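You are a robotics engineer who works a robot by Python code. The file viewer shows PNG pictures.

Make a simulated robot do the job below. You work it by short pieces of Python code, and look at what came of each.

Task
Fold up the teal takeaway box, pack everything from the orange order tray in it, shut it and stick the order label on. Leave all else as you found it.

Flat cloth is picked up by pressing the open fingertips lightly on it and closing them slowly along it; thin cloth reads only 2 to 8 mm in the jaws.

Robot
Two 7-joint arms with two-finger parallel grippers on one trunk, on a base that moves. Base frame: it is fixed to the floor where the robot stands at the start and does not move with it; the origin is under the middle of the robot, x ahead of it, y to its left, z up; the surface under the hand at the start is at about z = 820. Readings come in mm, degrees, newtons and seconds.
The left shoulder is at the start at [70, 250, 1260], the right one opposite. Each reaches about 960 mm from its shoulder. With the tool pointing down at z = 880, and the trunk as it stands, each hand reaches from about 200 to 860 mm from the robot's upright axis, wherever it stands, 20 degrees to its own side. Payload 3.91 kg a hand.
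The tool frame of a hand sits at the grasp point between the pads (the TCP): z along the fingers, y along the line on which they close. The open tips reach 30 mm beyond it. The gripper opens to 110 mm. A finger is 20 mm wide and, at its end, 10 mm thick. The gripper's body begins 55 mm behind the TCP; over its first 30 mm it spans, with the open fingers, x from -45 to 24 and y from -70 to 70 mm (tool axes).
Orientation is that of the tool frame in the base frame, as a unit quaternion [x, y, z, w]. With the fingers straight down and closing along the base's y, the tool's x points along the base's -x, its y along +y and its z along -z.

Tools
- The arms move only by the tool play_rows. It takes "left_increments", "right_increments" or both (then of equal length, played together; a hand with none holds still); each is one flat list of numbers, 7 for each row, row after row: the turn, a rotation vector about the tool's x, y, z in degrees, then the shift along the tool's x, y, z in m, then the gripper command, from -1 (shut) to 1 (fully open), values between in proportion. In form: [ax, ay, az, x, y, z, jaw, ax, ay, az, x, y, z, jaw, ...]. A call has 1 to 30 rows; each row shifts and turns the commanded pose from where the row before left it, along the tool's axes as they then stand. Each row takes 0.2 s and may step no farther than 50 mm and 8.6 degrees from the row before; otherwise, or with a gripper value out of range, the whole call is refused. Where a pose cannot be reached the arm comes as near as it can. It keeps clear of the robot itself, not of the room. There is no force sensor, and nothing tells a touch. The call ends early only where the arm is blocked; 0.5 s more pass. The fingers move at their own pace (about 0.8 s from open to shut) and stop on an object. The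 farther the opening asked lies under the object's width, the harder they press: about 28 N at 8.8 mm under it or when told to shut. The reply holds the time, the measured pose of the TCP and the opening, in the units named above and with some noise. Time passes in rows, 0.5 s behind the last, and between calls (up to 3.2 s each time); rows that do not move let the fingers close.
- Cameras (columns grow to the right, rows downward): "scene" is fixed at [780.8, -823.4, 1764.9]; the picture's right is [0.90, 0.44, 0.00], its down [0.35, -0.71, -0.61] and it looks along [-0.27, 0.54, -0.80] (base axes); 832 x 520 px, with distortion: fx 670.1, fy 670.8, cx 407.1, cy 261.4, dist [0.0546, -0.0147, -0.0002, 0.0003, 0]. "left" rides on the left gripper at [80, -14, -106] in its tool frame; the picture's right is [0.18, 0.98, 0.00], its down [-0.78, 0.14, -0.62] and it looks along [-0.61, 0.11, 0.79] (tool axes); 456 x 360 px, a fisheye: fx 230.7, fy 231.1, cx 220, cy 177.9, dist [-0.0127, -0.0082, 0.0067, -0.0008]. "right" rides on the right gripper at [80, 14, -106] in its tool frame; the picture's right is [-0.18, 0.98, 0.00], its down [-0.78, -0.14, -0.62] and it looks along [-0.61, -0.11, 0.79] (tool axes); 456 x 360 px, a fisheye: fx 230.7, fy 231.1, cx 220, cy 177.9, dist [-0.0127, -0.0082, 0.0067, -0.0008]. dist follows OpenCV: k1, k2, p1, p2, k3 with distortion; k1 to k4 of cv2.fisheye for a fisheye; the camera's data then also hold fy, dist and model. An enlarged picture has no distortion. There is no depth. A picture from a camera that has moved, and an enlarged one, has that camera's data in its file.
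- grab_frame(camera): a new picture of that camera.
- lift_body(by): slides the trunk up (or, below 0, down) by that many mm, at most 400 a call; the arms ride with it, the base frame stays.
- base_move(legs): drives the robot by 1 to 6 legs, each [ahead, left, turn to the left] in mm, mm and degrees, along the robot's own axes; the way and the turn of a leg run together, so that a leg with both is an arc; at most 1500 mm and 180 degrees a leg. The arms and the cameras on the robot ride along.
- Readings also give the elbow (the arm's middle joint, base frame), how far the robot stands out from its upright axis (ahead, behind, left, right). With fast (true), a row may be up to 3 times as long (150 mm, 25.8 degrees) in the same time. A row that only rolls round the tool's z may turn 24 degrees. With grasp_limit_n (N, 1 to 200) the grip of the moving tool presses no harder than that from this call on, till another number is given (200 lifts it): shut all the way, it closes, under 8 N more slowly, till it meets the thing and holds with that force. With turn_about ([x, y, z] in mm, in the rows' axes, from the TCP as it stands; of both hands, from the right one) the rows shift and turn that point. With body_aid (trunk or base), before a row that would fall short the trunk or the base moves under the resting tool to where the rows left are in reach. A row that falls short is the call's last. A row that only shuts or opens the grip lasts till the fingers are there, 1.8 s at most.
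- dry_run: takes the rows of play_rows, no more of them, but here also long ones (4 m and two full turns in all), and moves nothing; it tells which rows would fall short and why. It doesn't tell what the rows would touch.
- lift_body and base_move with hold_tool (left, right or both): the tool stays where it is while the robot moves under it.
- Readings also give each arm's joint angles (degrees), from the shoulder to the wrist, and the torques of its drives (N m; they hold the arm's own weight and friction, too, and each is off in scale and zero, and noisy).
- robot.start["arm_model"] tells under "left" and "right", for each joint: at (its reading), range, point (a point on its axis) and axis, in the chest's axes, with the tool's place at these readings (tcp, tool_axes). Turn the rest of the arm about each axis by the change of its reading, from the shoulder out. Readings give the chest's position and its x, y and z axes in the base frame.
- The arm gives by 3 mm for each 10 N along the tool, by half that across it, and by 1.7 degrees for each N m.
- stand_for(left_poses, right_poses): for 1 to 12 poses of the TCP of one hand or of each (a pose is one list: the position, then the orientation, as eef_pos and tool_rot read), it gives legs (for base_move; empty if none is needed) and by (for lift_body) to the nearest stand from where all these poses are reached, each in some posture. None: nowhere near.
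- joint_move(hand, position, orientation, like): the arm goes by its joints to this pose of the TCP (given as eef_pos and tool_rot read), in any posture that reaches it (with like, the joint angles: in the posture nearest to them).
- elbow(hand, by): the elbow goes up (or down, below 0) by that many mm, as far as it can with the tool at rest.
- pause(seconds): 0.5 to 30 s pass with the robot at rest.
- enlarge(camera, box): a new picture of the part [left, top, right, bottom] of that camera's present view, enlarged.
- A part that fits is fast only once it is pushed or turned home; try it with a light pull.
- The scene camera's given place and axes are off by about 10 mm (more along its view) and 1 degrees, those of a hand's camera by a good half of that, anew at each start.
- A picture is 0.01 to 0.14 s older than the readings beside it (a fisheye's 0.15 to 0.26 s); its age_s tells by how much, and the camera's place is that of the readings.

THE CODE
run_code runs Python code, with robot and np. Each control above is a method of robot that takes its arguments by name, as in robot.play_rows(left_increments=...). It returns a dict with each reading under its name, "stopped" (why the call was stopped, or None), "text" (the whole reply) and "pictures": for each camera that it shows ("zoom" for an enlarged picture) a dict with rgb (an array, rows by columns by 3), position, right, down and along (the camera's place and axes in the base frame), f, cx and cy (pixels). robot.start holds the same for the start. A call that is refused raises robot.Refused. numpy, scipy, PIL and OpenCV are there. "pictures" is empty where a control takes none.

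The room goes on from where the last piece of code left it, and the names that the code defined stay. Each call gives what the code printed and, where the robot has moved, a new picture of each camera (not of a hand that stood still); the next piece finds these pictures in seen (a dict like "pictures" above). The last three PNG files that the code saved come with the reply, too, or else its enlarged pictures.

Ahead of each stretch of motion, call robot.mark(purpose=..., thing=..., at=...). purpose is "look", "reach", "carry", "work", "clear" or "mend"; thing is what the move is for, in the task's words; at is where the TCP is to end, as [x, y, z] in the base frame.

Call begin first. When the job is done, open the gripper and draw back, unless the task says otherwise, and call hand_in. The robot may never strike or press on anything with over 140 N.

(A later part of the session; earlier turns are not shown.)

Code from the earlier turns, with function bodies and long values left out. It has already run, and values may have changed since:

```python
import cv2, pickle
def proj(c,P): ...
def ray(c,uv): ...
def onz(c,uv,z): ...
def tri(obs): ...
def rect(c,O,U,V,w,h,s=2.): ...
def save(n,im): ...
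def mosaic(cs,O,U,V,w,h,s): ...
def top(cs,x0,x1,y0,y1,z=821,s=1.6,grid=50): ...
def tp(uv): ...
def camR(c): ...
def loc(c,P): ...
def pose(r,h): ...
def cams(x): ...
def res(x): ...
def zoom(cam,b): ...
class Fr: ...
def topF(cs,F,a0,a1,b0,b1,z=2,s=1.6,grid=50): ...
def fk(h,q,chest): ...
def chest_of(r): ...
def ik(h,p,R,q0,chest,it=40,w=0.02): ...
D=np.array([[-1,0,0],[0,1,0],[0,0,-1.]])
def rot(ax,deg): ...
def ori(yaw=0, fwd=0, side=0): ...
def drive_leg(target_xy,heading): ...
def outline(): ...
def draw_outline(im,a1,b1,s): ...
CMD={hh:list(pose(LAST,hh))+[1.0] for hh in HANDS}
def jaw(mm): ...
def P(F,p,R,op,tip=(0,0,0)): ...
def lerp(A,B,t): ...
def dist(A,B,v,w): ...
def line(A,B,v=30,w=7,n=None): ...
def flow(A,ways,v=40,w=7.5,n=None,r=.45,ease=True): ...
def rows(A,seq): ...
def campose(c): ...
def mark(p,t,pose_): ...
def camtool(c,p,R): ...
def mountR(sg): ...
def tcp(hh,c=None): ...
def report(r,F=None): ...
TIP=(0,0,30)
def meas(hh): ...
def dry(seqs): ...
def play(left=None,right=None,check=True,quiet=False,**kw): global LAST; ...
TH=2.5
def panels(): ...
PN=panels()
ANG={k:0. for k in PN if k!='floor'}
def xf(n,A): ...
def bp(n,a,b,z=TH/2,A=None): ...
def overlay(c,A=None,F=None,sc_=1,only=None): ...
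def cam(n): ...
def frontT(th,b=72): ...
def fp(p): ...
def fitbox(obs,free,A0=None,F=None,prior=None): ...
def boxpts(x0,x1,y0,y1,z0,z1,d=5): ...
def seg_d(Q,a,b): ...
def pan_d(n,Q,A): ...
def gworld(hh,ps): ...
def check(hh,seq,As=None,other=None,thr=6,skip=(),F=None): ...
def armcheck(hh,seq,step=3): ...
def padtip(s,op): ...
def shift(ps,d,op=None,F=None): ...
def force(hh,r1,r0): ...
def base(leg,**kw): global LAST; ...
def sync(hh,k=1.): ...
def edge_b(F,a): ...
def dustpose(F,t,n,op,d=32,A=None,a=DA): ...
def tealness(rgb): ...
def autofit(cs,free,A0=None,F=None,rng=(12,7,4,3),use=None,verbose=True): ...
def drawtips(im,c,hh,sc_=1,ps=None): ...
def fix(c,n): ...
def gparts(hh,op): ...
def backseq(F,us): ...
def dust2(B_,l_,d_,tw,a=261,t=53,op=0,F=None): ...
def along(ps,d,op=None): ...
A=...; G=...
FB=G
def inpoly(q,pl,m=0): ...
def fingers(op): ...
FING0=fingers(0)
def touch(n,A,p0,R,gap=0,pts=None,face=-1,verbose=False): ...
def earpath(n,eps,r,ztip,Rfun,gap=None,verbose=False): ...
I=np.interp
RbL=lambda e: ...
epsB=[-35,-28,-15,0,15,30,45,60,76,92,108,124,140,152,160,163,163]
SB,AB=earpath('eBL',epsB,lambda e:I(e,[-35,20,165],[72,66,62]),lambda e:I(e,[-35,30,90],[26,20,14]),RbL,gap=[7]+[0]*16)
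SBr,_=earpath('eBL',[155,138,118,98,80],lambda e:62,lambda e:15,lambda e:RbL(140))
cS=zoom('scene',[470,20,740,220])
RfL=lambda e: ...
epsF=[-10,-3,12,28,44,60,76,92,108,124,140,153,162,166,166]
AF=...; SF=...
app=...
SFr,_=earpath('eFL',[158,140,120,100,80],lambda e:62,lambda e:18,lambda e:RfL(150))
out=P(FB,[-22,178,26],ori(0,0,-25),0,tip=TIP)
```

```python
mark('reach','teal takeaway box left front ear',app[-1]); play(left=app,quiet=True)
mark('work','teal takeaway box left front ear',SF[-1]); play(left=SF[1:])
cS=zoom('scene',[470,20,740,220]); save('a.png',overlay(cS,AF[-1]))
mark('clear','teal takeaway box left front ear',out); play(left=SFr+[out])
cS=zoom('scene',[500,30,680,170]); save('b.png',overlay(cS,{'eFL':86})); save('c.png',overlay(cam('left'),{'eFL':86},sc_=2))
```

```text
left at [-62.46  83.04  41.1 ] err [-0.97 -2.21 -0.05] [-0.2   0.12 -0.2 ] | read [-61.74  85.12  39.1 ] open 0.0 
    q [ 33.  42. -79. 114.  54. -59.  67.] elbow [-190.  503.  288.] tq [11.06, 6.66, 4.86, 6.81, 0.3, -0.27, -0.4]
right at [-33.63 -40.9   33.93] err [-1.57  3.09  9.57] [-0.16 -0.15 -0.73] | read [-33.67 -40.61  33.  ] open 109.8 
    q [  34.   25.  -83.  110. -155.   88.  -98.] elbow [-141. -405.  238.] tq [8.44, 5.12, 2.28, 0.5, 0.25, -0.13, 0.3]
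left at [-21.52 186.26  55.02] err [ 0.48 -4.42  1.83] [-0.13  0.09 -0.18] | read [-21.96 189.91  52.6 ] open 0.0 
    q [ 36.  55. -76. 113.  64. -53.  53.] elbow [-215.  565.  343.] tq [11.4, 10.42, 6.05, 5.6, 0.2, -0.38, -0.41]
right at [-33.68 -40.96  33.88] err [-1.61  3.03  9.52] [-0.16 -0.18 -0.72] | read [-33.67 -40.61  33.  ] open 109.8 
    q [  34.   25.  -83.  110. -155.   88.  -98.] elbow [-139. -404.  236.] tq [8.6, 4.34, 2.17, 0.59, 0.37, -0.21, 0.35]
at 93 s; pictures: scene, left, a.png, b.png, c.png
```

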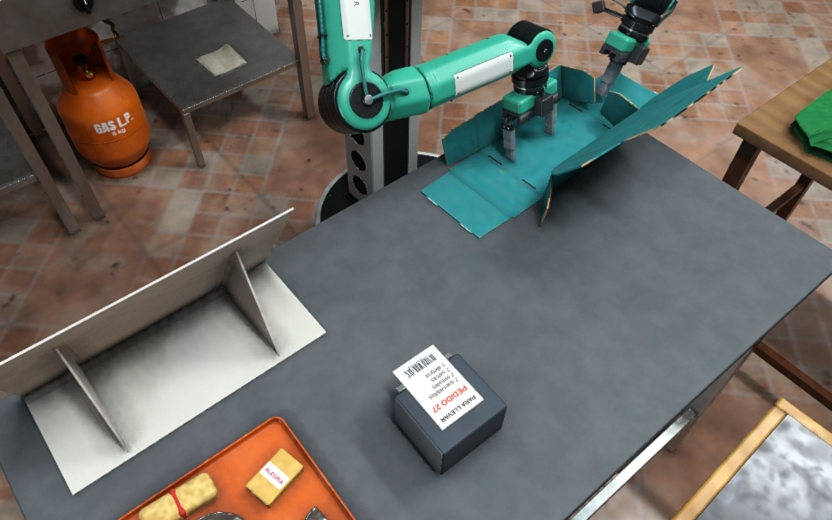

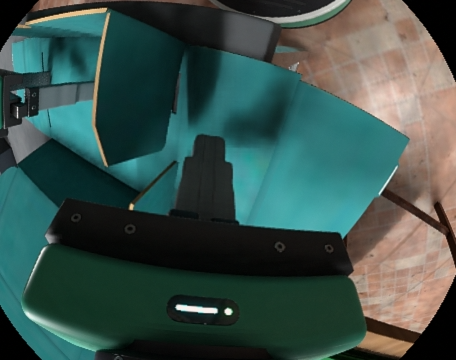

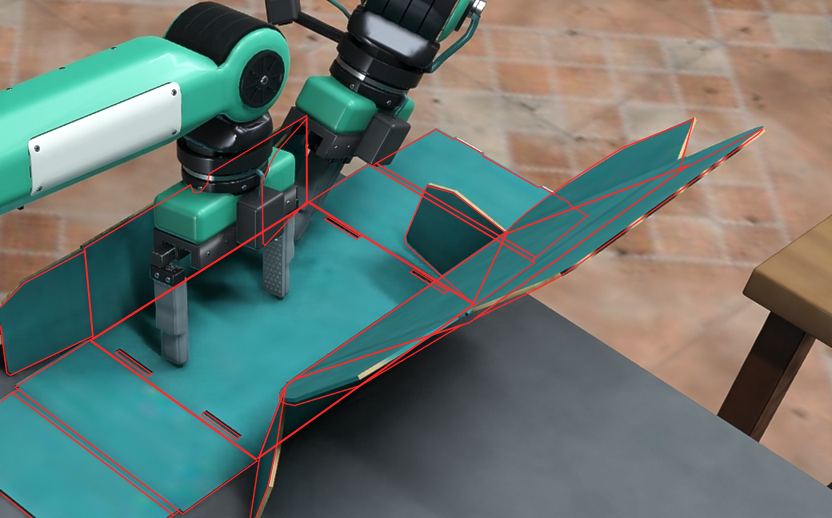

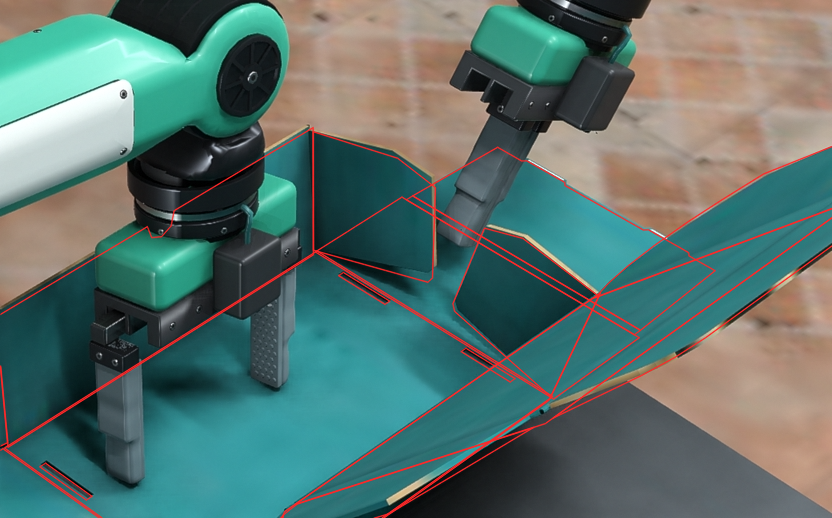

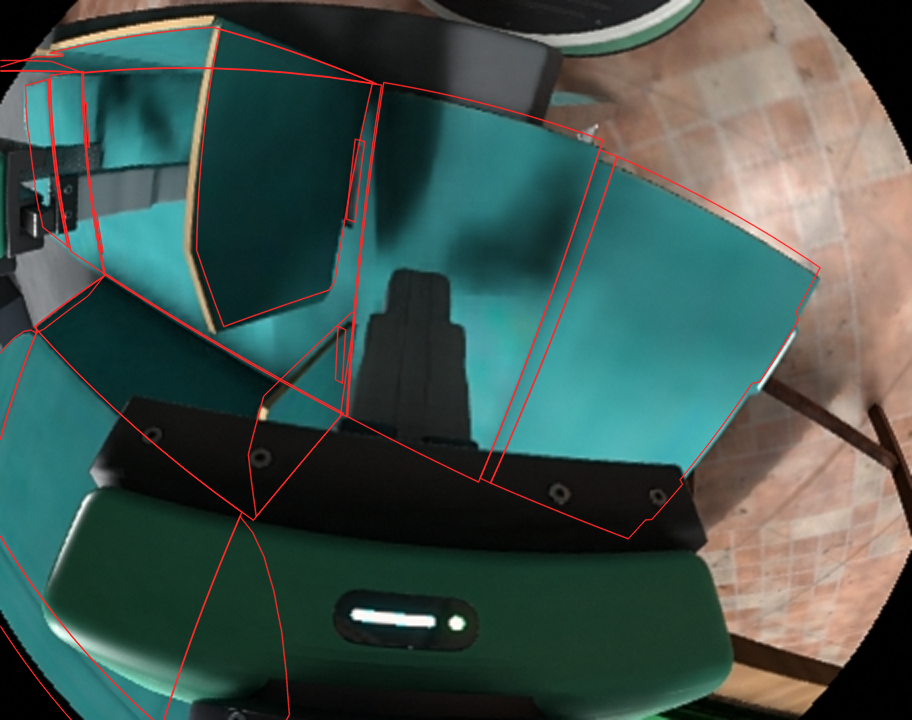

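```python
ANG.update(eFL=86.,F=75.); sync('left',.6)
def finger1(k,w): return np.vstack([boxpts(-10,10,k*w,k*(w+6),28,30,2),boxpts(-10,10,k*w,k*(w+9),25,28,1.5),boxpts(-10,10,k*w,k*(w+11.5),5,25,2),boxpts(-10,10,k*w,k*(w+17),-40,5,2.5)])
def wrap(side,keys,a0=0,wmax=58,F=None,verbose=False):
    s=1 if side=='L' else -1; S=[];As=[]
    for k in keys:
        th,ps,lam,rU=k[:4]; gap=k[4] if len(k)>4 else 0
        A={'o'+side:th,'s'+side:ps/2,'i'+side:ps/2}; R=ori(0,0,-s*lam)
        pU=touch('i'+side,A,bp('i'+side,a0,s*(220.5+rU),-5,A),R,gap,pts=finger1(-s,0))   # pad tip edge of the upper finger
        Ro,to=xf('o'+side,{**ANG,**A}); w=wmax; rL=None
        for w_ in np.arange(wmax,-.1,-.25):
            pl=pU+R[:,1]*s*w_; Lc=((finger1(s,0)-[0,0,30])@R.T+pl-to)@Ro; m=np.abs(Lc[:,1])<215.5
            w=w_; rL=abs(((pl-to)@Ro)[1])-133
            if th<45 or not m.any() or Lc[m,2].max()>=-.05: break
            if th<57: break
        g=-(Lc[m,2].max()) if m.any() else 99
        S.append(P(F or FB,pU,R,w,tip=(0,-s*w/2,30))); As.append(A)
        if verbose: print(k,'U',np.round(pU[1:],1),'w',w,'rL',round(rL,1),'gapL',round(g,1))
    return S,As
WK=[(0,0,62,62,5),(4,2,62,62),(12,6,62,62),(23,12,62,62),(34,20,62,61),(44,32,62,60),(51,46,62,59),(55,62,62,58),(56,76,60,57),(61,82,53,56),(68,86,45,56),(75,89,37,55),(82,92,29,54),(87,96,21,53),(90,103,14,53),(90,114,8,52),(90,127,3,51),(90,140,0,50),(90,152,0,50),(90,162,0,50),(90,171,0,50),(90,180,0,50)]
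SW,AW=wrap('L',WK,wmax=62,verbose=True)
YH=55; RS=rot('z',YH)@rot('x',2.5)@D   # outer (+y) fingertip a little higher
print(RS@[0,100,0])
def hstr(op,z,da=0,F=None):
    pin=np.array([-89.5,-20,0])-RS@np.array([-10,84,0]); pin[2]=z; pin[0]+=da
    return P(F or FB,pin,RS,op,tip=(0,-op/2,30))
print(FB.l(hstr(84,0)[0]),[FB.l(hstr(o,2.5)[0]+hstr(o,2.5)[1]@[-10,o/2,30]) for o in (110,84)],FB.l(hstr(84,2.5)[0]+hstr(84,2.5)[1]@[0,-42,30]))
```

```text
(0, 0, 62, 62, 5) U [282.5 -32.9] w 62.0 rL 178.6 gapL 99
(4, 2, 62, 62) U [284.7 -12.3] w 62.0 rL 175.6 gapL 99
(12, 6, 62, 62) U [282.4  23.8] w 62.0 rL 167.9 gapL 99
(23, 12, 62, 62) U [271.   61.7] w 62.0 rL 156.0 gapL 99
(34, 20, 62, 61) U [248.3  94.8] w 62.0 rL 141.5 gapL 99
(44, 32, 62, 60) U [214.8 119.9] w 62.0 rL 124.1 gapL 99
(51, 46, 62, 59) U [182.1 129.3] w 62.0 rL 106.2 gapL 99
(55, 62, 62, 58) U [155.  126.3] w 62.0 rL 86.9 gapL 99
(56, 76, 60, 57) U [140.9 118. ] w 62.0 rL 74.1 gapL -4.2
(61, 82, 53, 56) U [127.3 113.1] w 62.0 rL 69.8 gapL -3.8
(68, 86, 45, 56) U [111.6 108.1] w 62.0 rL 66.8 gapL -4.0
(75, 89, 37, 55) U [ 98.6 101.6] w 62.0 rL 64.8 gapL -2.9
(82, 92, 29, 54) U [87.1 93.6] w 62.0 rL 62.8 gapL -1.7
(87, 96, 21, 53) U [80.  85.4] w 61.5 rL 62.2 gapL -0.1
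(90, 103, 14, 53) U [76.4 75.8] w 59.5 rL 60.1 gapL -0.1
(90, 114, 8, 52) U [80. 66.] w 54.75 rL 57.1 gapL -0.1
(90, 127, 3, 51) U [86.1 55.7] w 48.0 rL 52.0 gapL -0.2
(90, 140, 0, 50) U [94.3 47.3] w 40.0 rL 46.1 gapL 0.0
(90, 152, 0, 50) U [102.6  40.6] w 31.5 rL 39.4 gapL -0.1
(90, 162, 0, 50) U [110.4  36.5] w 23.75 rL 35.3 gapL -0.1
(90, 171, 0, 50) U [118.  34.] w 16.25 rL 32.8 gapL -0.0
(90, 180, 0, 50) U [125.7  32.8] w 8.5 rL 31.5 gapL -0.0
[-81.84  57.3    4.36]
[-59.79 -53.01  31.8 ] [array([-110.78,   -5.1 ,    7.3 ]), array([-89.5 , -20.  ,   6.16])] [-26.49 -76.33   2.5 ]
at 93 s; pictures: none, as the robot has not moved
```

```python
SW,AW=wrap('L',WK,wmax=66.5)
cR=CMD['right']
seqR=flow(cR,[shift(cR,[0,0,45]),shift(hstr(110,100,-8),[12,0,8]),hstr(110,88,-8),hstr(110,30,-6),hstr(110,9,0)],v=35,r=.35)
seqR+=line(seqR[-1],hstr(110,-8),n=3)
seqR2=[hstr(o,-8) for o in (103,96,90,84)]
cL=CMD['left']
seqL=flow(cL,[P(FB,[-15,270,60],ori(0,0,-42),40,tip=TIP),along(SW[0],[0,-12,-75]),along(SW[0],[0,2,-35]),SW[0]],v=35,n=len(seqR))
print(len(seqR)); check('left',seqL,other=seqR,skip=[]); check('right',seqR,other=seqL)
check('left',SW,[{**a_,'F':89} for a_ in AW],other=[seqR2[-1]],skip=[('f-','iL'),('f+','oL'),('f+','table'),('f-','table')],thr=5)
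check('right',[seqR2[-1]]*len(AW),[{**a_,'F':89} for a_ in AW],other=SW,skip=['F','floor'],thr=8)
print(dry(dict(left=seqL,right=seqR+seqR2)),dry(dict(left=[seqL[6],seqL[-1]]+SW))); print([round(dist(a,b,50,8.6),2) for a,b in zip(SW,SW[1:])]); armcheck('right',seqR,5)
```

```text
17
   left ('f+', 'table') [(8, -3.5), '...', (16, -99.9), '...', (16, -99.9)]
   left ('body', 'table') [(10, -2.2), '...', (16, -73.6), '...', (16, -73.6)]
   left ('f-', 'table') [(12, 0.6), (13, -13.3), (14, -23.9), (15, -30.1), (16, -32.9)]
   left ('cam', 'table') [(14, 2.4), (15, -3.8), (16, -6.6)]
   left ('f-', 'iL') [(15, 3.5), (16, 3.4)]
   right ('f+', 'floor') [(0, 2.0)]
   right ('f+', 'table') [(0, 4.5), (15, 2.5), (16, -3.2)]
   right ('f-', 'floor') [(0, 1.9), (14, 0.4), (15, -0.4), (16, -1.0)]
   right ('f-', 'table') [(0, 4.4), (14, 2.9), (15, -2.7), (16, -8.4)]
   right ('f+', 'F') [(12, 5.2), (13, 2.2), (14, 2.0), (15, 1.1), (16, 1.2)]
   right ('body', 'F') [(15, 5.7), (16, 0.2)]
   left ('f+', 'table') [(0, -99.9), (1, -79.3), (2, -43.2), (3, -5.3)]
   left ('f-', 'table') [(0, -32.9), (1, -12.3)]
   left ('body', 'table') [(0, -73.6), (1, -53.0), (2, -16.9)]
   left ('cam', 'table') [(0, -6.6)]
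   left ('f+', 'sL') [(8, 3.9), '...', (21, -0.0), '...', (21, -0.0)]
   left ('f+', 'eBL') [(12, 1.7), '...', (16, -1.1), '...', (21, -0.9)]
   left ('f+', 'eFL') [(13, 0.5), '...', (15, -1.2), '...', (21, -0.1)]
   left ('f-', 'sL') [(21, 0.0)]
   right ('f+', 'table') [(0, -4.3), '...', (0, -4.3), '...', (21, -4.3)]
   right ('f-', 'table') [(0, -8.4), '...', (0, -8.4), '...', (21, -8.4)]
True True
[np.float64(0.41), np.float64(0.72), np.float64(0.79), np.float64(0.8), np.float64(0.84), np.float64(0.68), np.float64(0.55), np.float64(0.3), np.float64(0.81), np.float64(0.93), np.float64(0.93), np.float64(0.93), np.float64(0.93), np.float64(0.81), np.float64(0.7), np.float64(0.58), np.float64(0.35), np.float64(0.16), np.float64(0.11), np.float64(0.09), np.float64(0.08)]
     ([36, 26, -83, 110, -154, 87, -97], 0, 253)
     ([46, 28, -86, 118, -138, 90, -119], 0, 236)
     ([52, 28, -92, 119, -127, 88, -142], 0, 236)
     ([48, 27, -97, 109, -132, 79, -146], 0, 242)
     ([48, 27, -98, 109, -132, 78, -146], 0, 243)
at 93 s; pictures: scene
```

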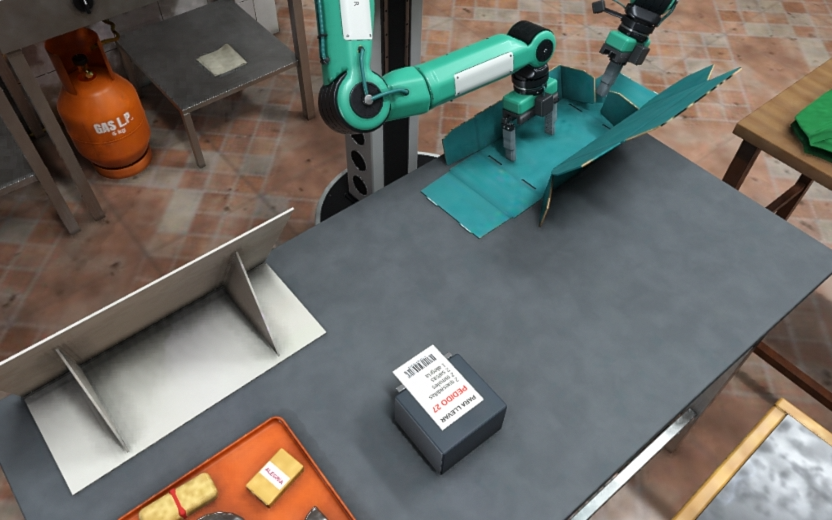

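```python
mark('reach','teal takeaway box left side wall',seqL[-1]); play(left=seqL,right=seqR)
mark('work','teal takeaway box front wall',seqR2[-1]); play(right=seqR2)
cS=zoom('scene',[400,0,800,280]); A,G=autofit([cS],['x','y','t','F','oL'],{'F':88},rng=(10,6,4,3),use=['floor','F','eFL','eFR','oL','iL','oR','iR']); save('a.png',overlay(cS,A,G)); save('b.png',overlay(cam('left'),A,G,sc_=2))
```

```text
left at [ -1.04 324.98 -46.62] err [-1.04  0.38  1.58] [0.05 0.08 0.07] | read [ -1.56 325.92 -47.2 ] open 65.9 
    q [ 18.  51. -59.  68. 137. -61. -34.] elbow [-267.  548.  295.] tq [9.67, 16.98, 5.03, 3.91, 0.63, -0.94, -0.29]
right at [-70.94 -43.52  32.71] err [-0.51  2.04  8.34] [ 2.01 -0.24  0.47] | read [-70.9  -40.53  34.  ] open 109.3 
    q [  44.   26.  -93.  110. -137.   84. -146.] elbow [ -96. -410.  278.] tq [10.23, 3.56, 2.66, 0.44, 0.3, -1.11, -0.28]
left at [ -2.46 324.77 -46.2 ] err [-2.46  0.18  2.  ] [0.15 0.11 0.14] | read [ -1.93 326.31 -47.1 ] open 65.9 
    q [ 18.  51. -59.  68. 137. -61. -34.] elbow [-270.  546.  294.] tq [10.53, 15.85, 4.83, 3.53, 0.6, -1.08, -0.31]
right at [-61.61 -48.81  33.61] err [-1.82  4.2   9.81] [ 1.79 -0.42  0.32] | read [-62.15 -47.79  33.2 ] open 83.5 
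    q [  45.   27.  -92.  110. -136.   82. -148.] elbow [ -93. -415.  285.] tq [11.62, 5.7, 3.05, -1.48, -0.45, -0.71, -0.37]
{'x': 1.9, 'y': 0.7, 't': 0.3, 'F': 88.6, 'oL': 0.3} n 192 med 0.33
at 99 s; pictures: scene, right, left, a.png, b.png
```

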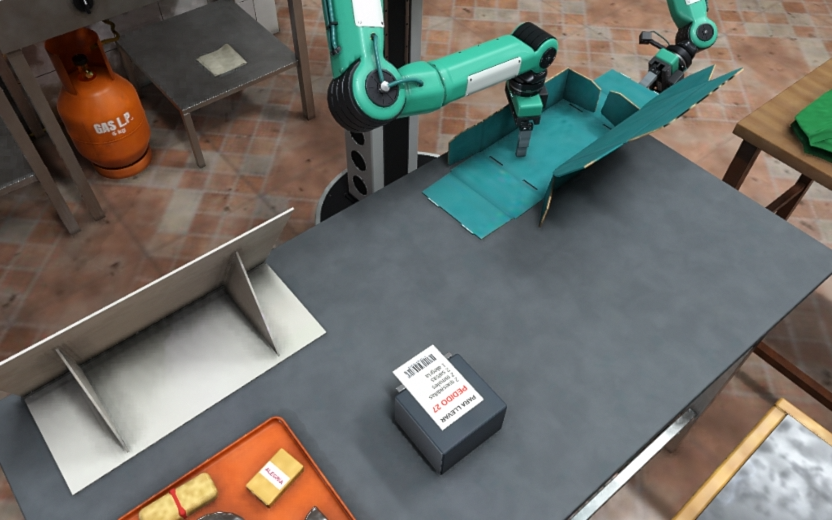

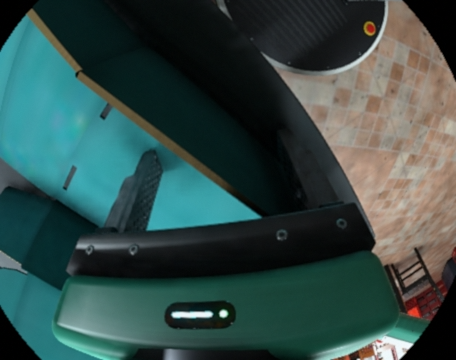

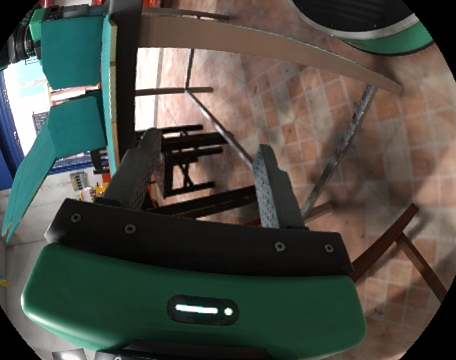

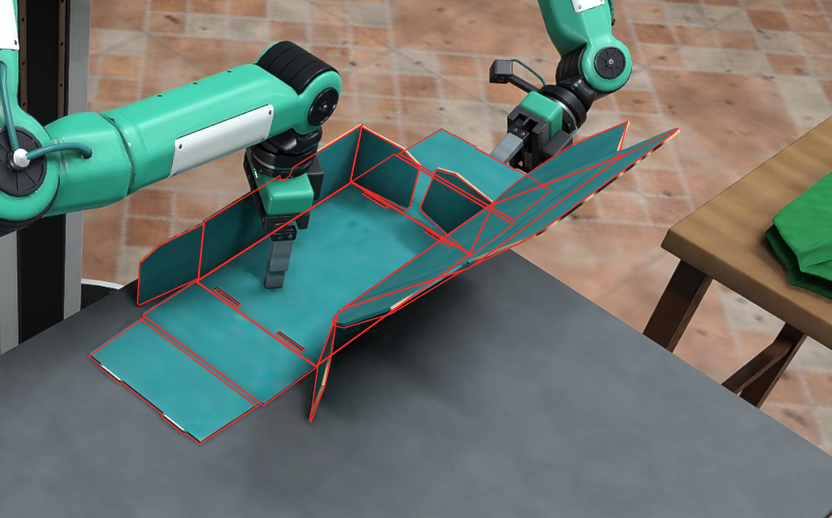

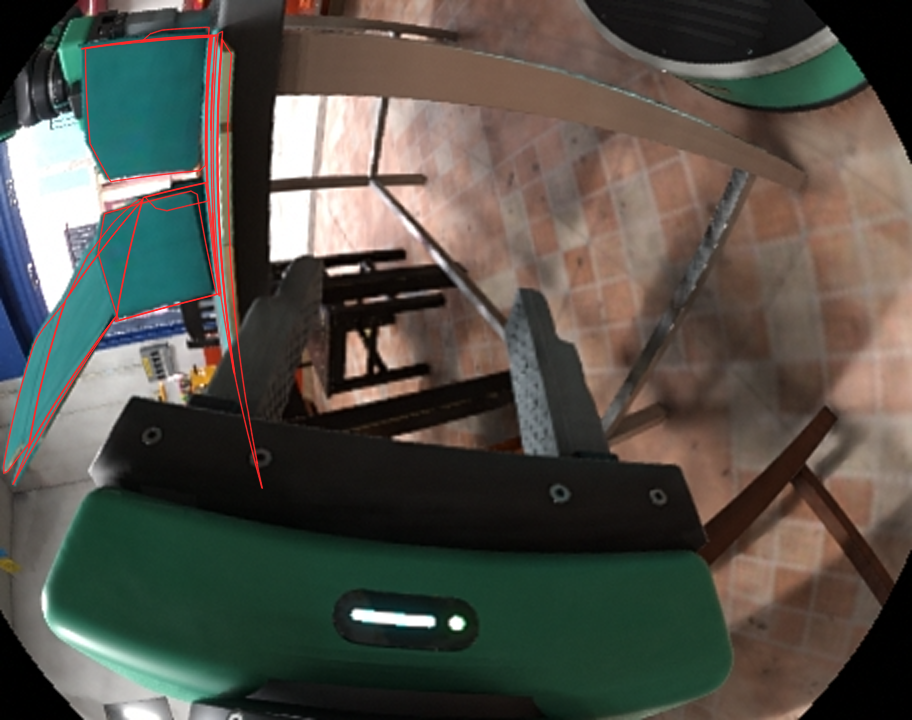

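```python
FB=G; ANG['F']=A['F']; sync('left',.6)
def dens(keys,m):
    K=np.array([list(k[:4])+[k[4] if len(k)>4 else 0] for k in keys],float); u=np.linspace(0,len(K)-1,m+1)[1:]
    return [tuple(np.interp(x,np.arange(len(K)),K[:,j]) for j in range(5)) for x in u]
S,As=wrap('L',dens(WK[:9],12),wmax=66.5)
mark('work','teal takeaway box left side wall',S[-1]); play(left=S)
cS=zoom('scene',[500,0,740,170]); save('a.png',overlay(cS,As[-1])); save('b.png',overlay(cam('left'),As[-1],sc_=2))
```

```text
left at [  1.54 182.05 102.24] err [ 1.54 -1.5  -1.96] [-0.04  0.05 -0.11] | read [  1.19 183.44 101.2 ] open 66.0 
    q [ 29.  59. -67. 104. 122. -40.   0.] elbow [-246.  578.  352.] tq [10.06, 12.25, 6.11, 5.31, 0.53, -0.56, -0.34]
right at [-64.27 -48.07  32.24] err [-2.24  5.3   8.44] [ 1.62 -0.39  0.14] | read [-64.19 -48.28  33.3 ] open 83.4 
    q [  45.   27.  -92.  110. -135.   82. -148.] elbow [ -99. -418.  283.] tq [11.37, 5.74, 2.97, -1.16, -0.63, -0.6, -0.31]
at 102 s; pictures: scene, left, a.png, b.png
```

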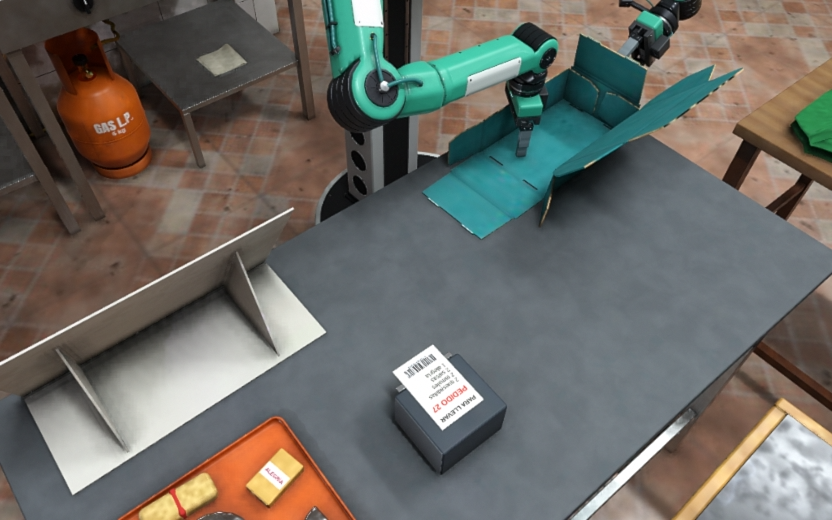

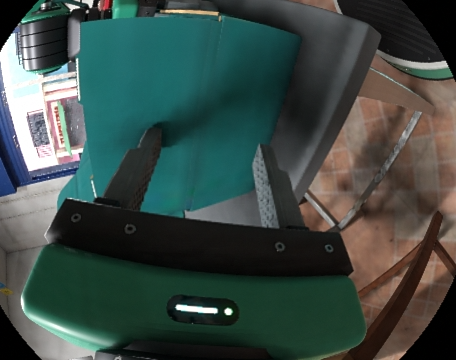

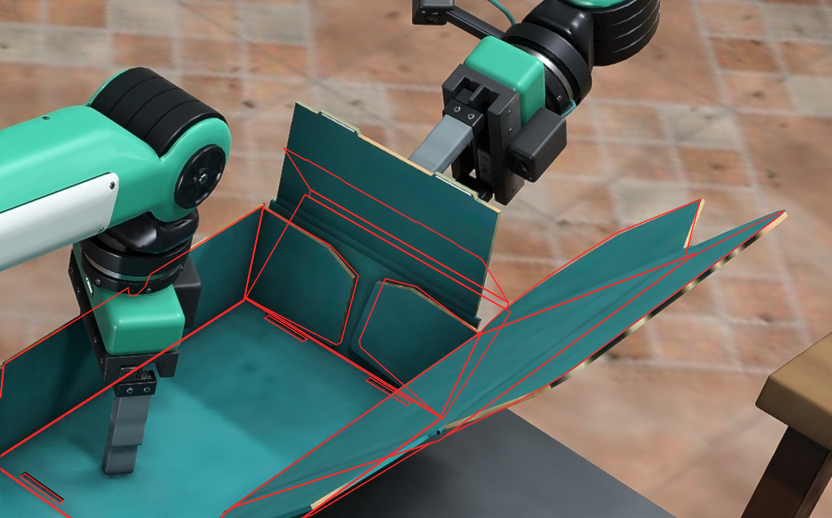

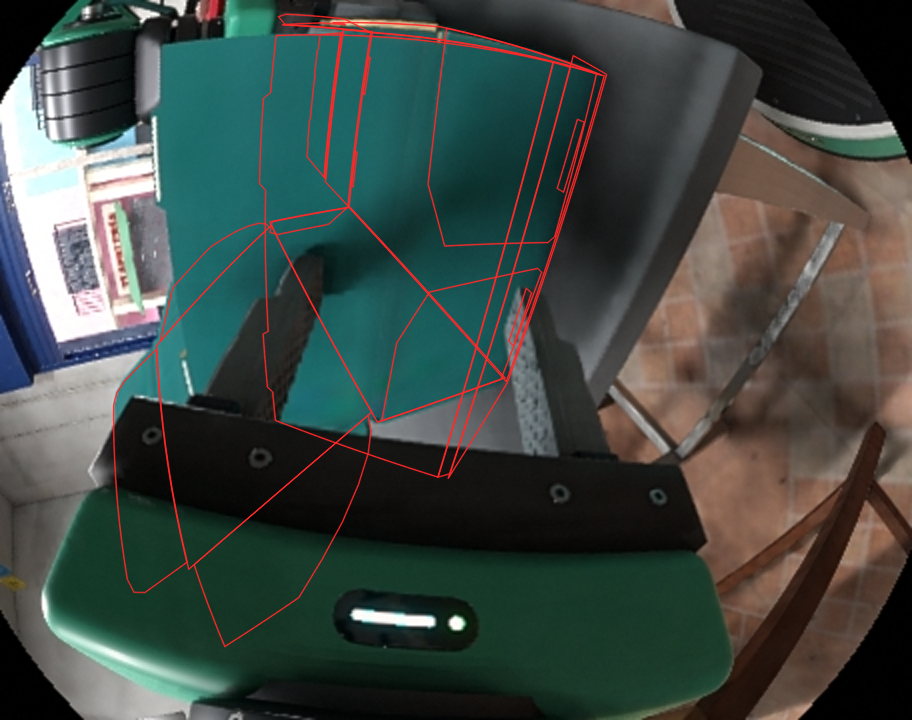

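```python
cL=cam('left')
A,G=fitbox([(cS,(297,103),'iL',(-80.5,300,TH/2)),(cS,(500,209),'iL',(80.5,300,TH/2)),(cS,(272,201),'oL',(-87.5,214.5,TH/2)),(cS,(480,321),'oL',(87.5,214.5,TH/2)),(cS,(246,299),'floor',(-85.2,129,TH)),(cS,(23,474),'floor',(-63,-127,TH)),(cS,(63,502),'floor',(-28,-127,TH)),(cL,(80,22),'iL',(-80.5,300,0)),(cL,(301,37),'oL',(-87.5,133,0))],['x','y','oL','sL','iL'],{'oL':80,'sL':9,'iL':9})
z=zoom('left',[60,0,320,240]); save('a.png',overlay(z,A,G,sc_=2,only=['oL','sL','iL'])); z2=zoom('scene',[565,25,660,125]); save('b.png',overlay(z2,A,G,only=['oL','sL','iL']))
```

```text
{'x': np.float64(0.6), 'y': np.float64(0.9), 'oL': np.float64(87.6), 'sL': np.float64(8.0), 'iL': np.float64(0.7)} res [1.  1.9 0.2 0.1 1.1 0.6 0.6 0.6 3.1]
at 102 s; pictures: a.png, b.png
```

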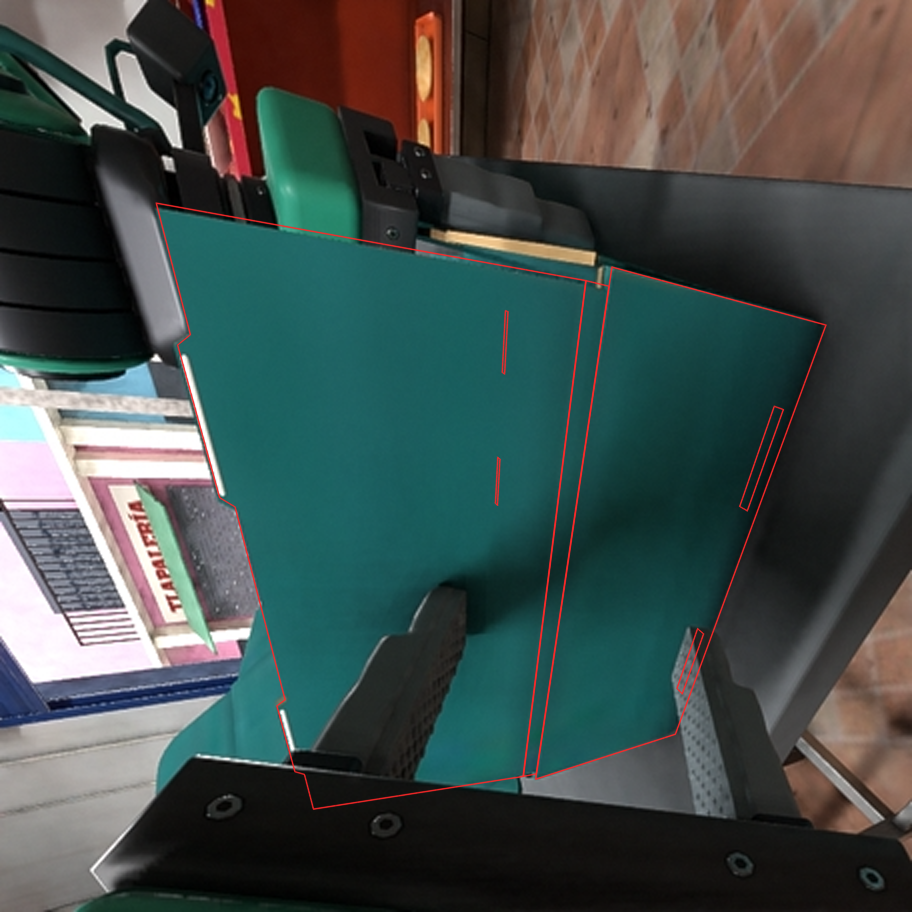

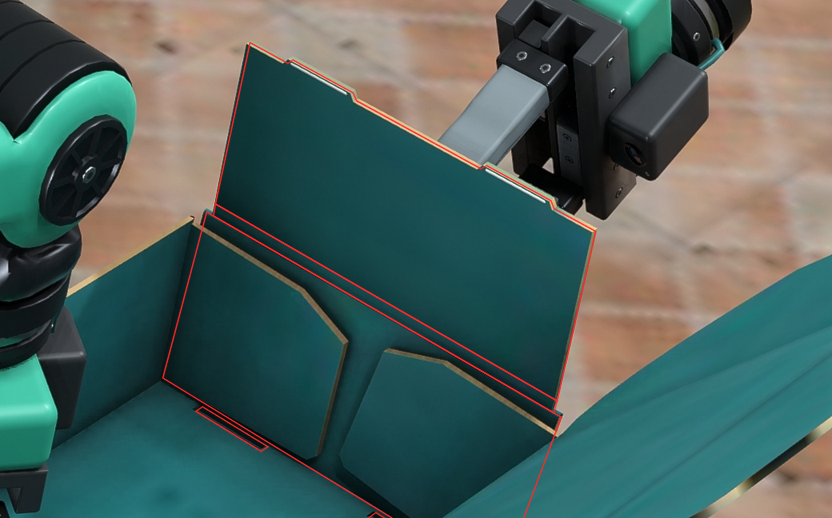

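```python
FB=G
WK2=[(88,10,61,39),(89,14,62,46),(90,22,62,54),(90,31,61,59),(90,40,56,61),(90,50,50,61),(90,60,43,61),(90,70,36,60),(90,80,29,59)]
S,As=wrap('L',WK2,wmax=84,verbose=True)
print(FB.l(CMD['left'][0]+CMD['left'][1]@[0,-33.25,30]),[round(dist(a,b,50,8.6),2) for a,b in zip([CMD['left']]+S,S)])
check('left',S,As,skip=[('f-','iL'),('f+','oL'),'eFL','eBL','sL'],thr=5)
mark('work','teal takeaway box left side wall',S[-1]); play(left=S,right=line(CMD['right'],shift(CMD['right'],[0,0,-4]),n=2))
cS=zoom('scene',[500,0,740,170]); save('a.png',overlay(cS,As[-1])); cL=zoom('left',[60,0,320,240]); save('b.png',overlay(cL,As[-1],sc_=2,only=['oL','sL','iL']))
```

```text
(88, 10, 61, 39) U [133.5 127.8] w 42.75 rL 89.8 gapL 99
(89, 14, 62, 46) U [126.2 134.2] w 48.5 rL 90.3 gapL 99
(90, 22, 62, 54) U [113.4 139.4] w 54.0 rL 90.5 gapL 99
(90, 31, 61, 59) U [102.1 139.7] w 66.25 rL 80.6 gapL -0.1
(90, 40, 56, 61) U [ 92.7 135.9] w 74.25 rL 73.1 gapL -0.0
(90, 50, 50, 61) U [ 84.5 128.4] w 77.25 rL 67.9 gapL -0.1
(90, 60, 43, 61) U [ 77.8 119.5] w 77.25 rL 65.6 gapL 0.0
(90, 70, 36, 60) U [ 73.6 109.4] w 75.0 rL 64.0 gapL 0.0
(90, 80, 29, 59) U [71.3 98.8] w 72.0 rL 62.7 gapL -0.0
[ -0.58 140.07 118.  ] [np.float64(0.46), np.float64(0.14), np.float64(0.24), np.float64(0.18), np.float64(0.58), np.float64(0.7), np.float64(0.81), np.float64(0.81), np.float64(0.81)]
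   left clear
left at [  0.6  115.85 107.24] err [ 0.6  -1.43 -0.36] [-0.01 -0.11 -0.14] | read [  1.3  118.18 104.4 ] open 71.9 
    q [ 50.  49. -86. 115.  68. -51.  62.] elbow [-150.  537.  367.] tq [12.56, 6.4, 5.4, 4.82, 0.26, -0.48, -0.35]
right at [-63.94 -48.25  32.23] err [-1.34  6.   12.43] [ 2.28 -0.28  0.33] | read [-63.79 -49.73  33.5 ] open 83.4 
    q [  45.   27.  -93.  110. -136.   83. -147.] elbow [ -97. -413.  282.] tq [8.91, 6.08, 1.19, -3.7, -0.59, -0.91, -0.22]
at 104 s; pictures: scene, left, a.png, b.png
```

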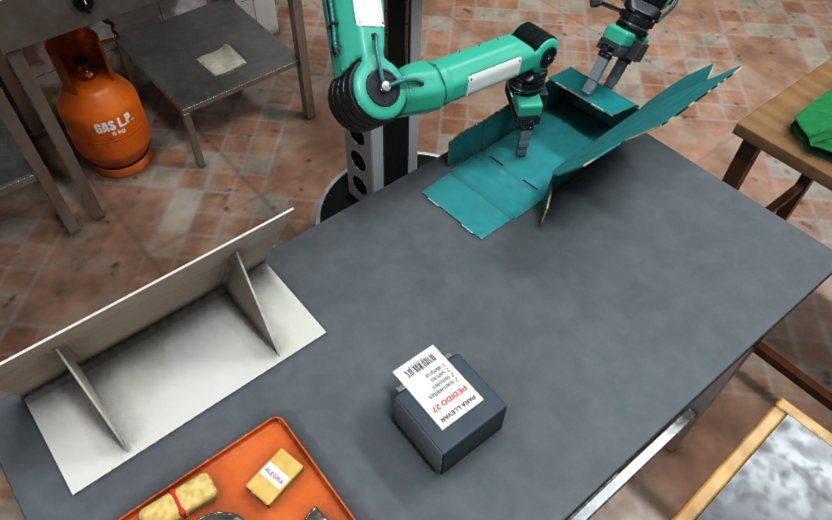

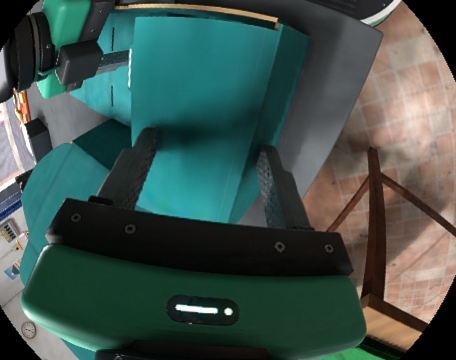

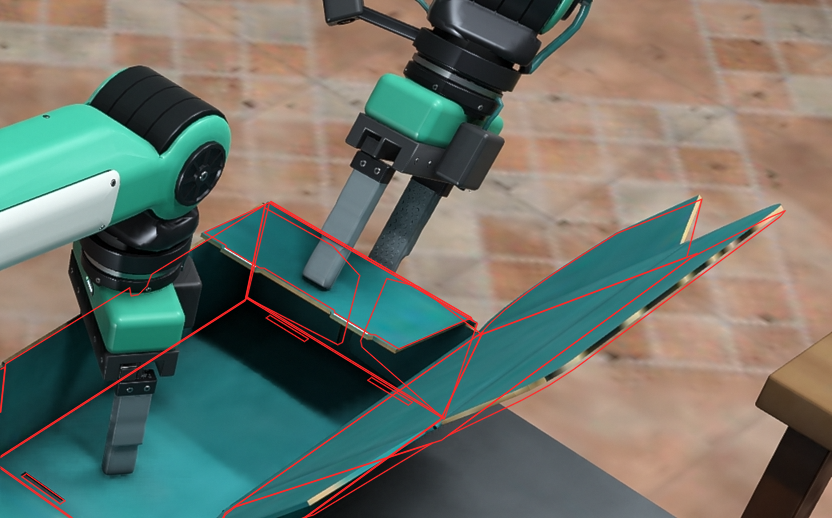

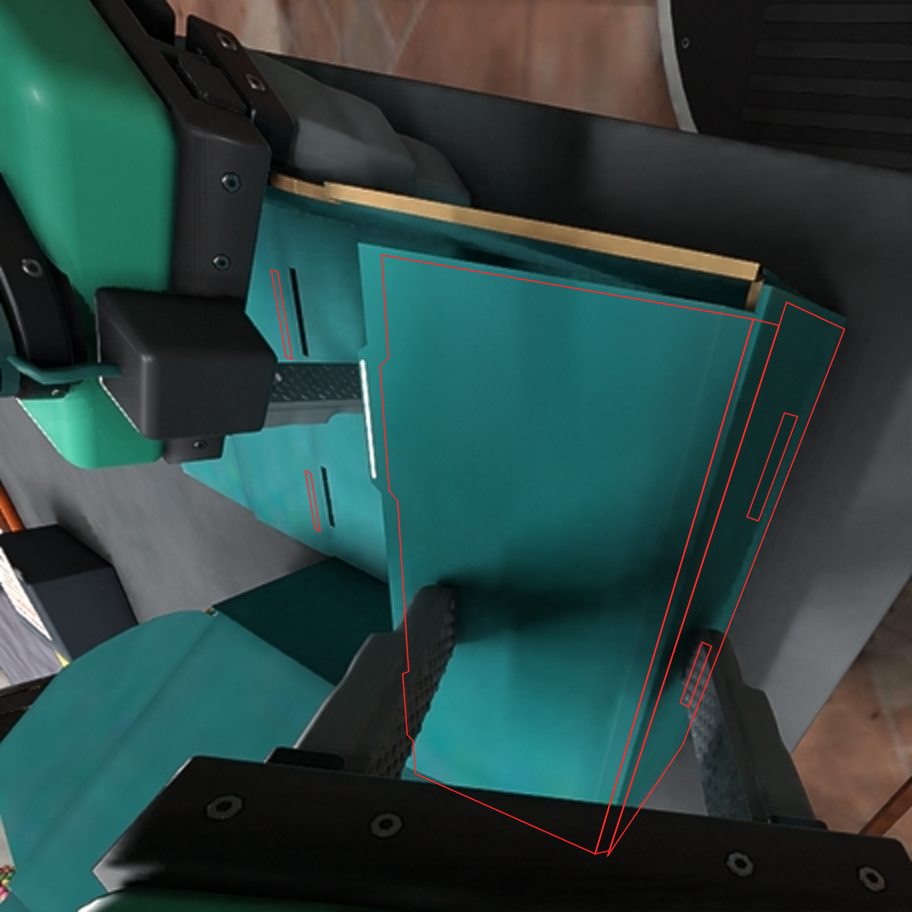

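```python
WK3=[(90,90,22,57),(90,101,15,55),(90,113,8,53),(90,126,3,52),(90,139,0,51),(90,150,0,50),(90,160,0,50)]
S,As=wrap('L',WK3,wmax=84,verbose=True)
check('left',S,As,skip=[('f-','iL'),('f+','oL'),'eFL','eBL','sL'],thr=5)
mark('work','teal takeaway box left inner wall',S[-1]); r=play(left=S); print([ (k,r[k]) for k in r if k not in robot.start and k!='text'])
cS=zoom('scene',[540,30,680,160]); save('a.png',overlay(cS,As[-1],only=['oL','sL','iL','F'])); cL=zoom('left',[90,0,320,230]); save('b.png',overlay(cL,As[-1],sc_=2,only=['oL','sL','iL','F']))
```

```text
(90, 90, 22, 57) U [71.8 88.2] w 67.25 rL 61.8 gapL -0.1
(90, 101, 15, 55) U [74.1 77.3] w 62.25 rL 59.9 gapL 0.0
(90, 113, 8, 53) U [78.7 66.5] w 56.0 rL 57.5 gapL -0.1
(90, 126, 3, 52) U [84.9 55.9] w 49.5 rL 52.1 gapL 0.0
(90, 139, 0, 51) U [93.  47.2] w 41.25 rL 45.9 gapL -0.0
(90, 150, 0, 50) U [101.1  41.6] w 33.0 rL 40.4 gapL -0.1
(90, 160, 0, 50) U [108.8  37.2] w 25.25 rL 36.0 gapL -0.2
   left clear
left at [  1.77 120.01  65.42] err [ 1.77 -1.43 -1.82] [-0.41  0.06 -0.05] | read [  1.54 120.54  64.8 ] open 25.6 
    q [ 55.  36. -94. 110.  54. -78.  78.] elbow [-87. 470. 347.] tq [15.06, 5.05, 4.58, 4.49, 0.09, -0.89, -0.23]
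right at [-63.8  -48.41  32.2 ] err [-1.19  5.83 12.39] [ 2.37 -0.32  0.42] | read [-63.58 -49.98  33.5 ] open 83.5 
    q [  45.   27.  -93.  110. -136.   83. -147.] elbow [ -97. -413.  282.] tq [8.68, 6.81, 1.16, -3.46, -0.3, -1.14, -0.33]
[("left joints allow a turn about the tool's z of", [270.0, -160.0])]
at 106 s; pictures: scene, left, a.png, b.png
```

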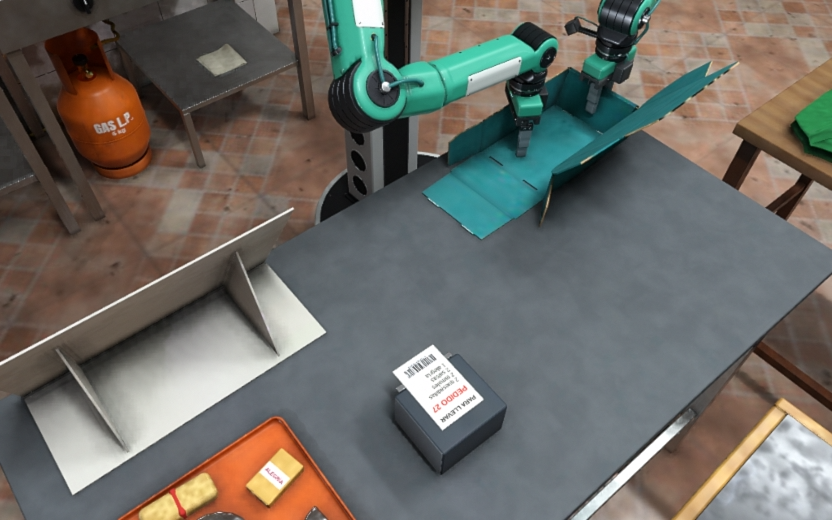

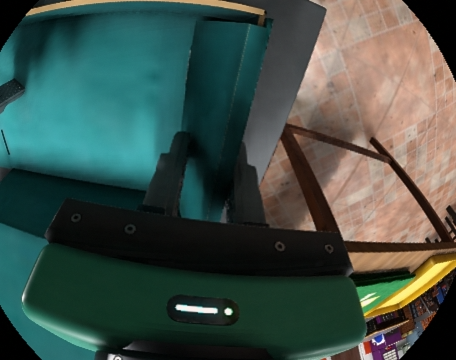

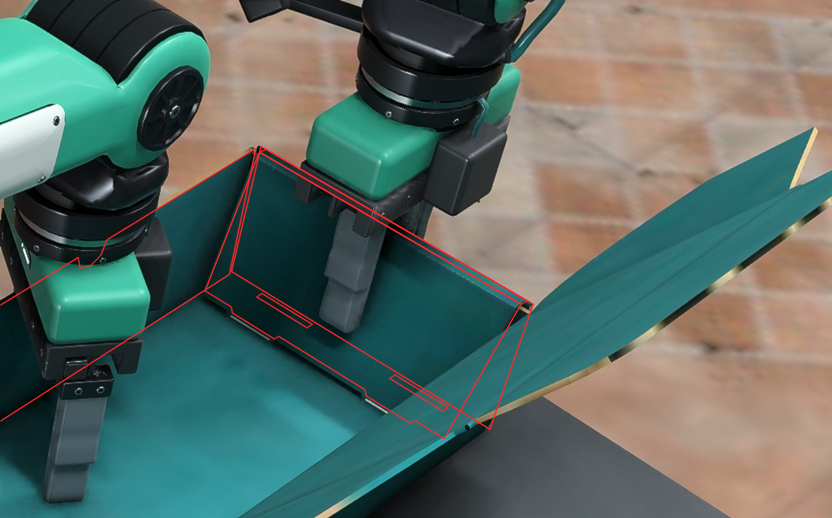

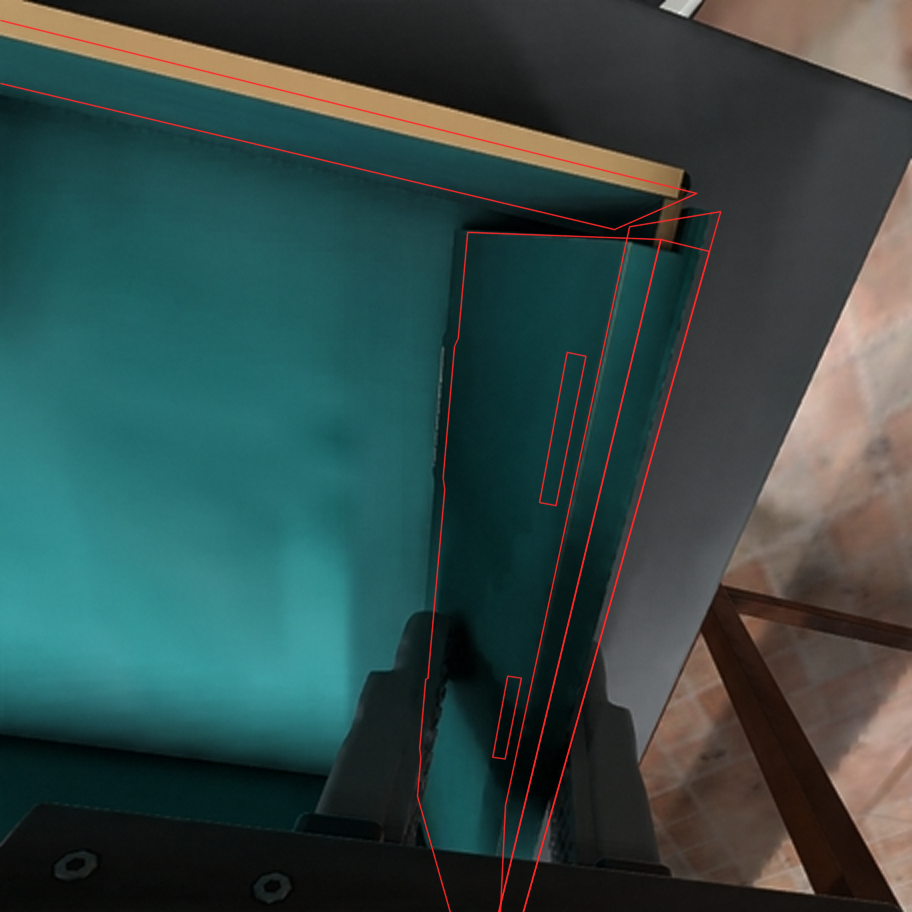

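```python
S,As=wrap('L',[(90,167,0,50),(90,173,0,50),(90,178,0,50),(90,180,0,50)],wmax=84)
S+=[shift(S[-1],[0,0,0],op=0),shift(S[-1],[0,0,-2],op=0),shift(S[-1],[0,0,-5],op=0)]
mark('work','teal takeaway box left inner wall',S[-1]); r=play(left=S); print(r['text'])
cS=zoom('scene',[545,60,655,150]); save('a.png',cS['rgb']); cL=zoom('left',[130,0,300,200]); save('b.png',cv2.resize(np.clip(cL['rgb']*1.8,0,255).astype(np.uint8),None,fx=2,fy=2))
```

```text
left at [  1.6  124.82  66.59] err [ 1.6  -5.18  8.84] [ 1.34 -0.2   0.09] | read [  1.49 125.57  64.4 ] open 19.4 
    q [ 54.  38. -94. 110.  54. -76.  77.] elbow [-96. 473. 350.] tq [8.43, 10.87, -1.01, -3.66, -0.88, -2.47, -0.42]
right at [-63.73 -51.61  33.21] err [-1.12  2.63 13.41] [ 2.27 -0.48  0.27] | read [-63.55 -50.07  33.6 ] open 83.5 
    q [  45.   27.  -93.  109. -136.   83. -147.] elbow [ -97. -413.  282.] tq [7.82, 6.75, 0.42, -2.99, 0.36, -0.72, -0.36]
time_s: 107.8
left_eef_pos: [644.3, 393.9, 884.4]
left_tool_rot: [0.189, 0.982, -0.013, 0.0]
left_opening: 19.4
left_joint angles: [54.4, 37.9, -93.7, 110.2, 54.3, -75.6, 77.1]
left_joint torques: [8.43, 10.87, -1.01, -3.66, -0.88, -2.47, -0.42]
left_elbow: [681.7, 752.7, 1169.6]
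right_eef_pos: [519.1, 254.6, 853.6]
right_tool_rot: [-0.281, 0.96, 0.003, 0.004]
right_opening: 83.5
right_joint angles: [44.9, 26.6, -92.6, 109.3, -135.9, 82.7, -147.4]
right_joint torques: [7.82, 6.75, 0.42, -2.99, 0.36, -0.72, -0.36]
right_elbow: [354.1, -70.4, 1101.9]
left joints allow a turn about the tool's z of: [270.0, -160.0]
trunk travel left (down, up): [-796.0, 144.0]
robot x, y, heading: [200.0, 430.6, -21.4]
stands out: [475.0, 290.0, 549.0, 477.0]
chest position: [194.9, 431.3, 1360.7]
chest axes: [[0.9314, -0.364, 0.001], [0.364, 0.9314, 0.0005], [-0.0012, -0.0001, 1.0]]
at 108 s; pictures: scene, left, a.png, b.png
```

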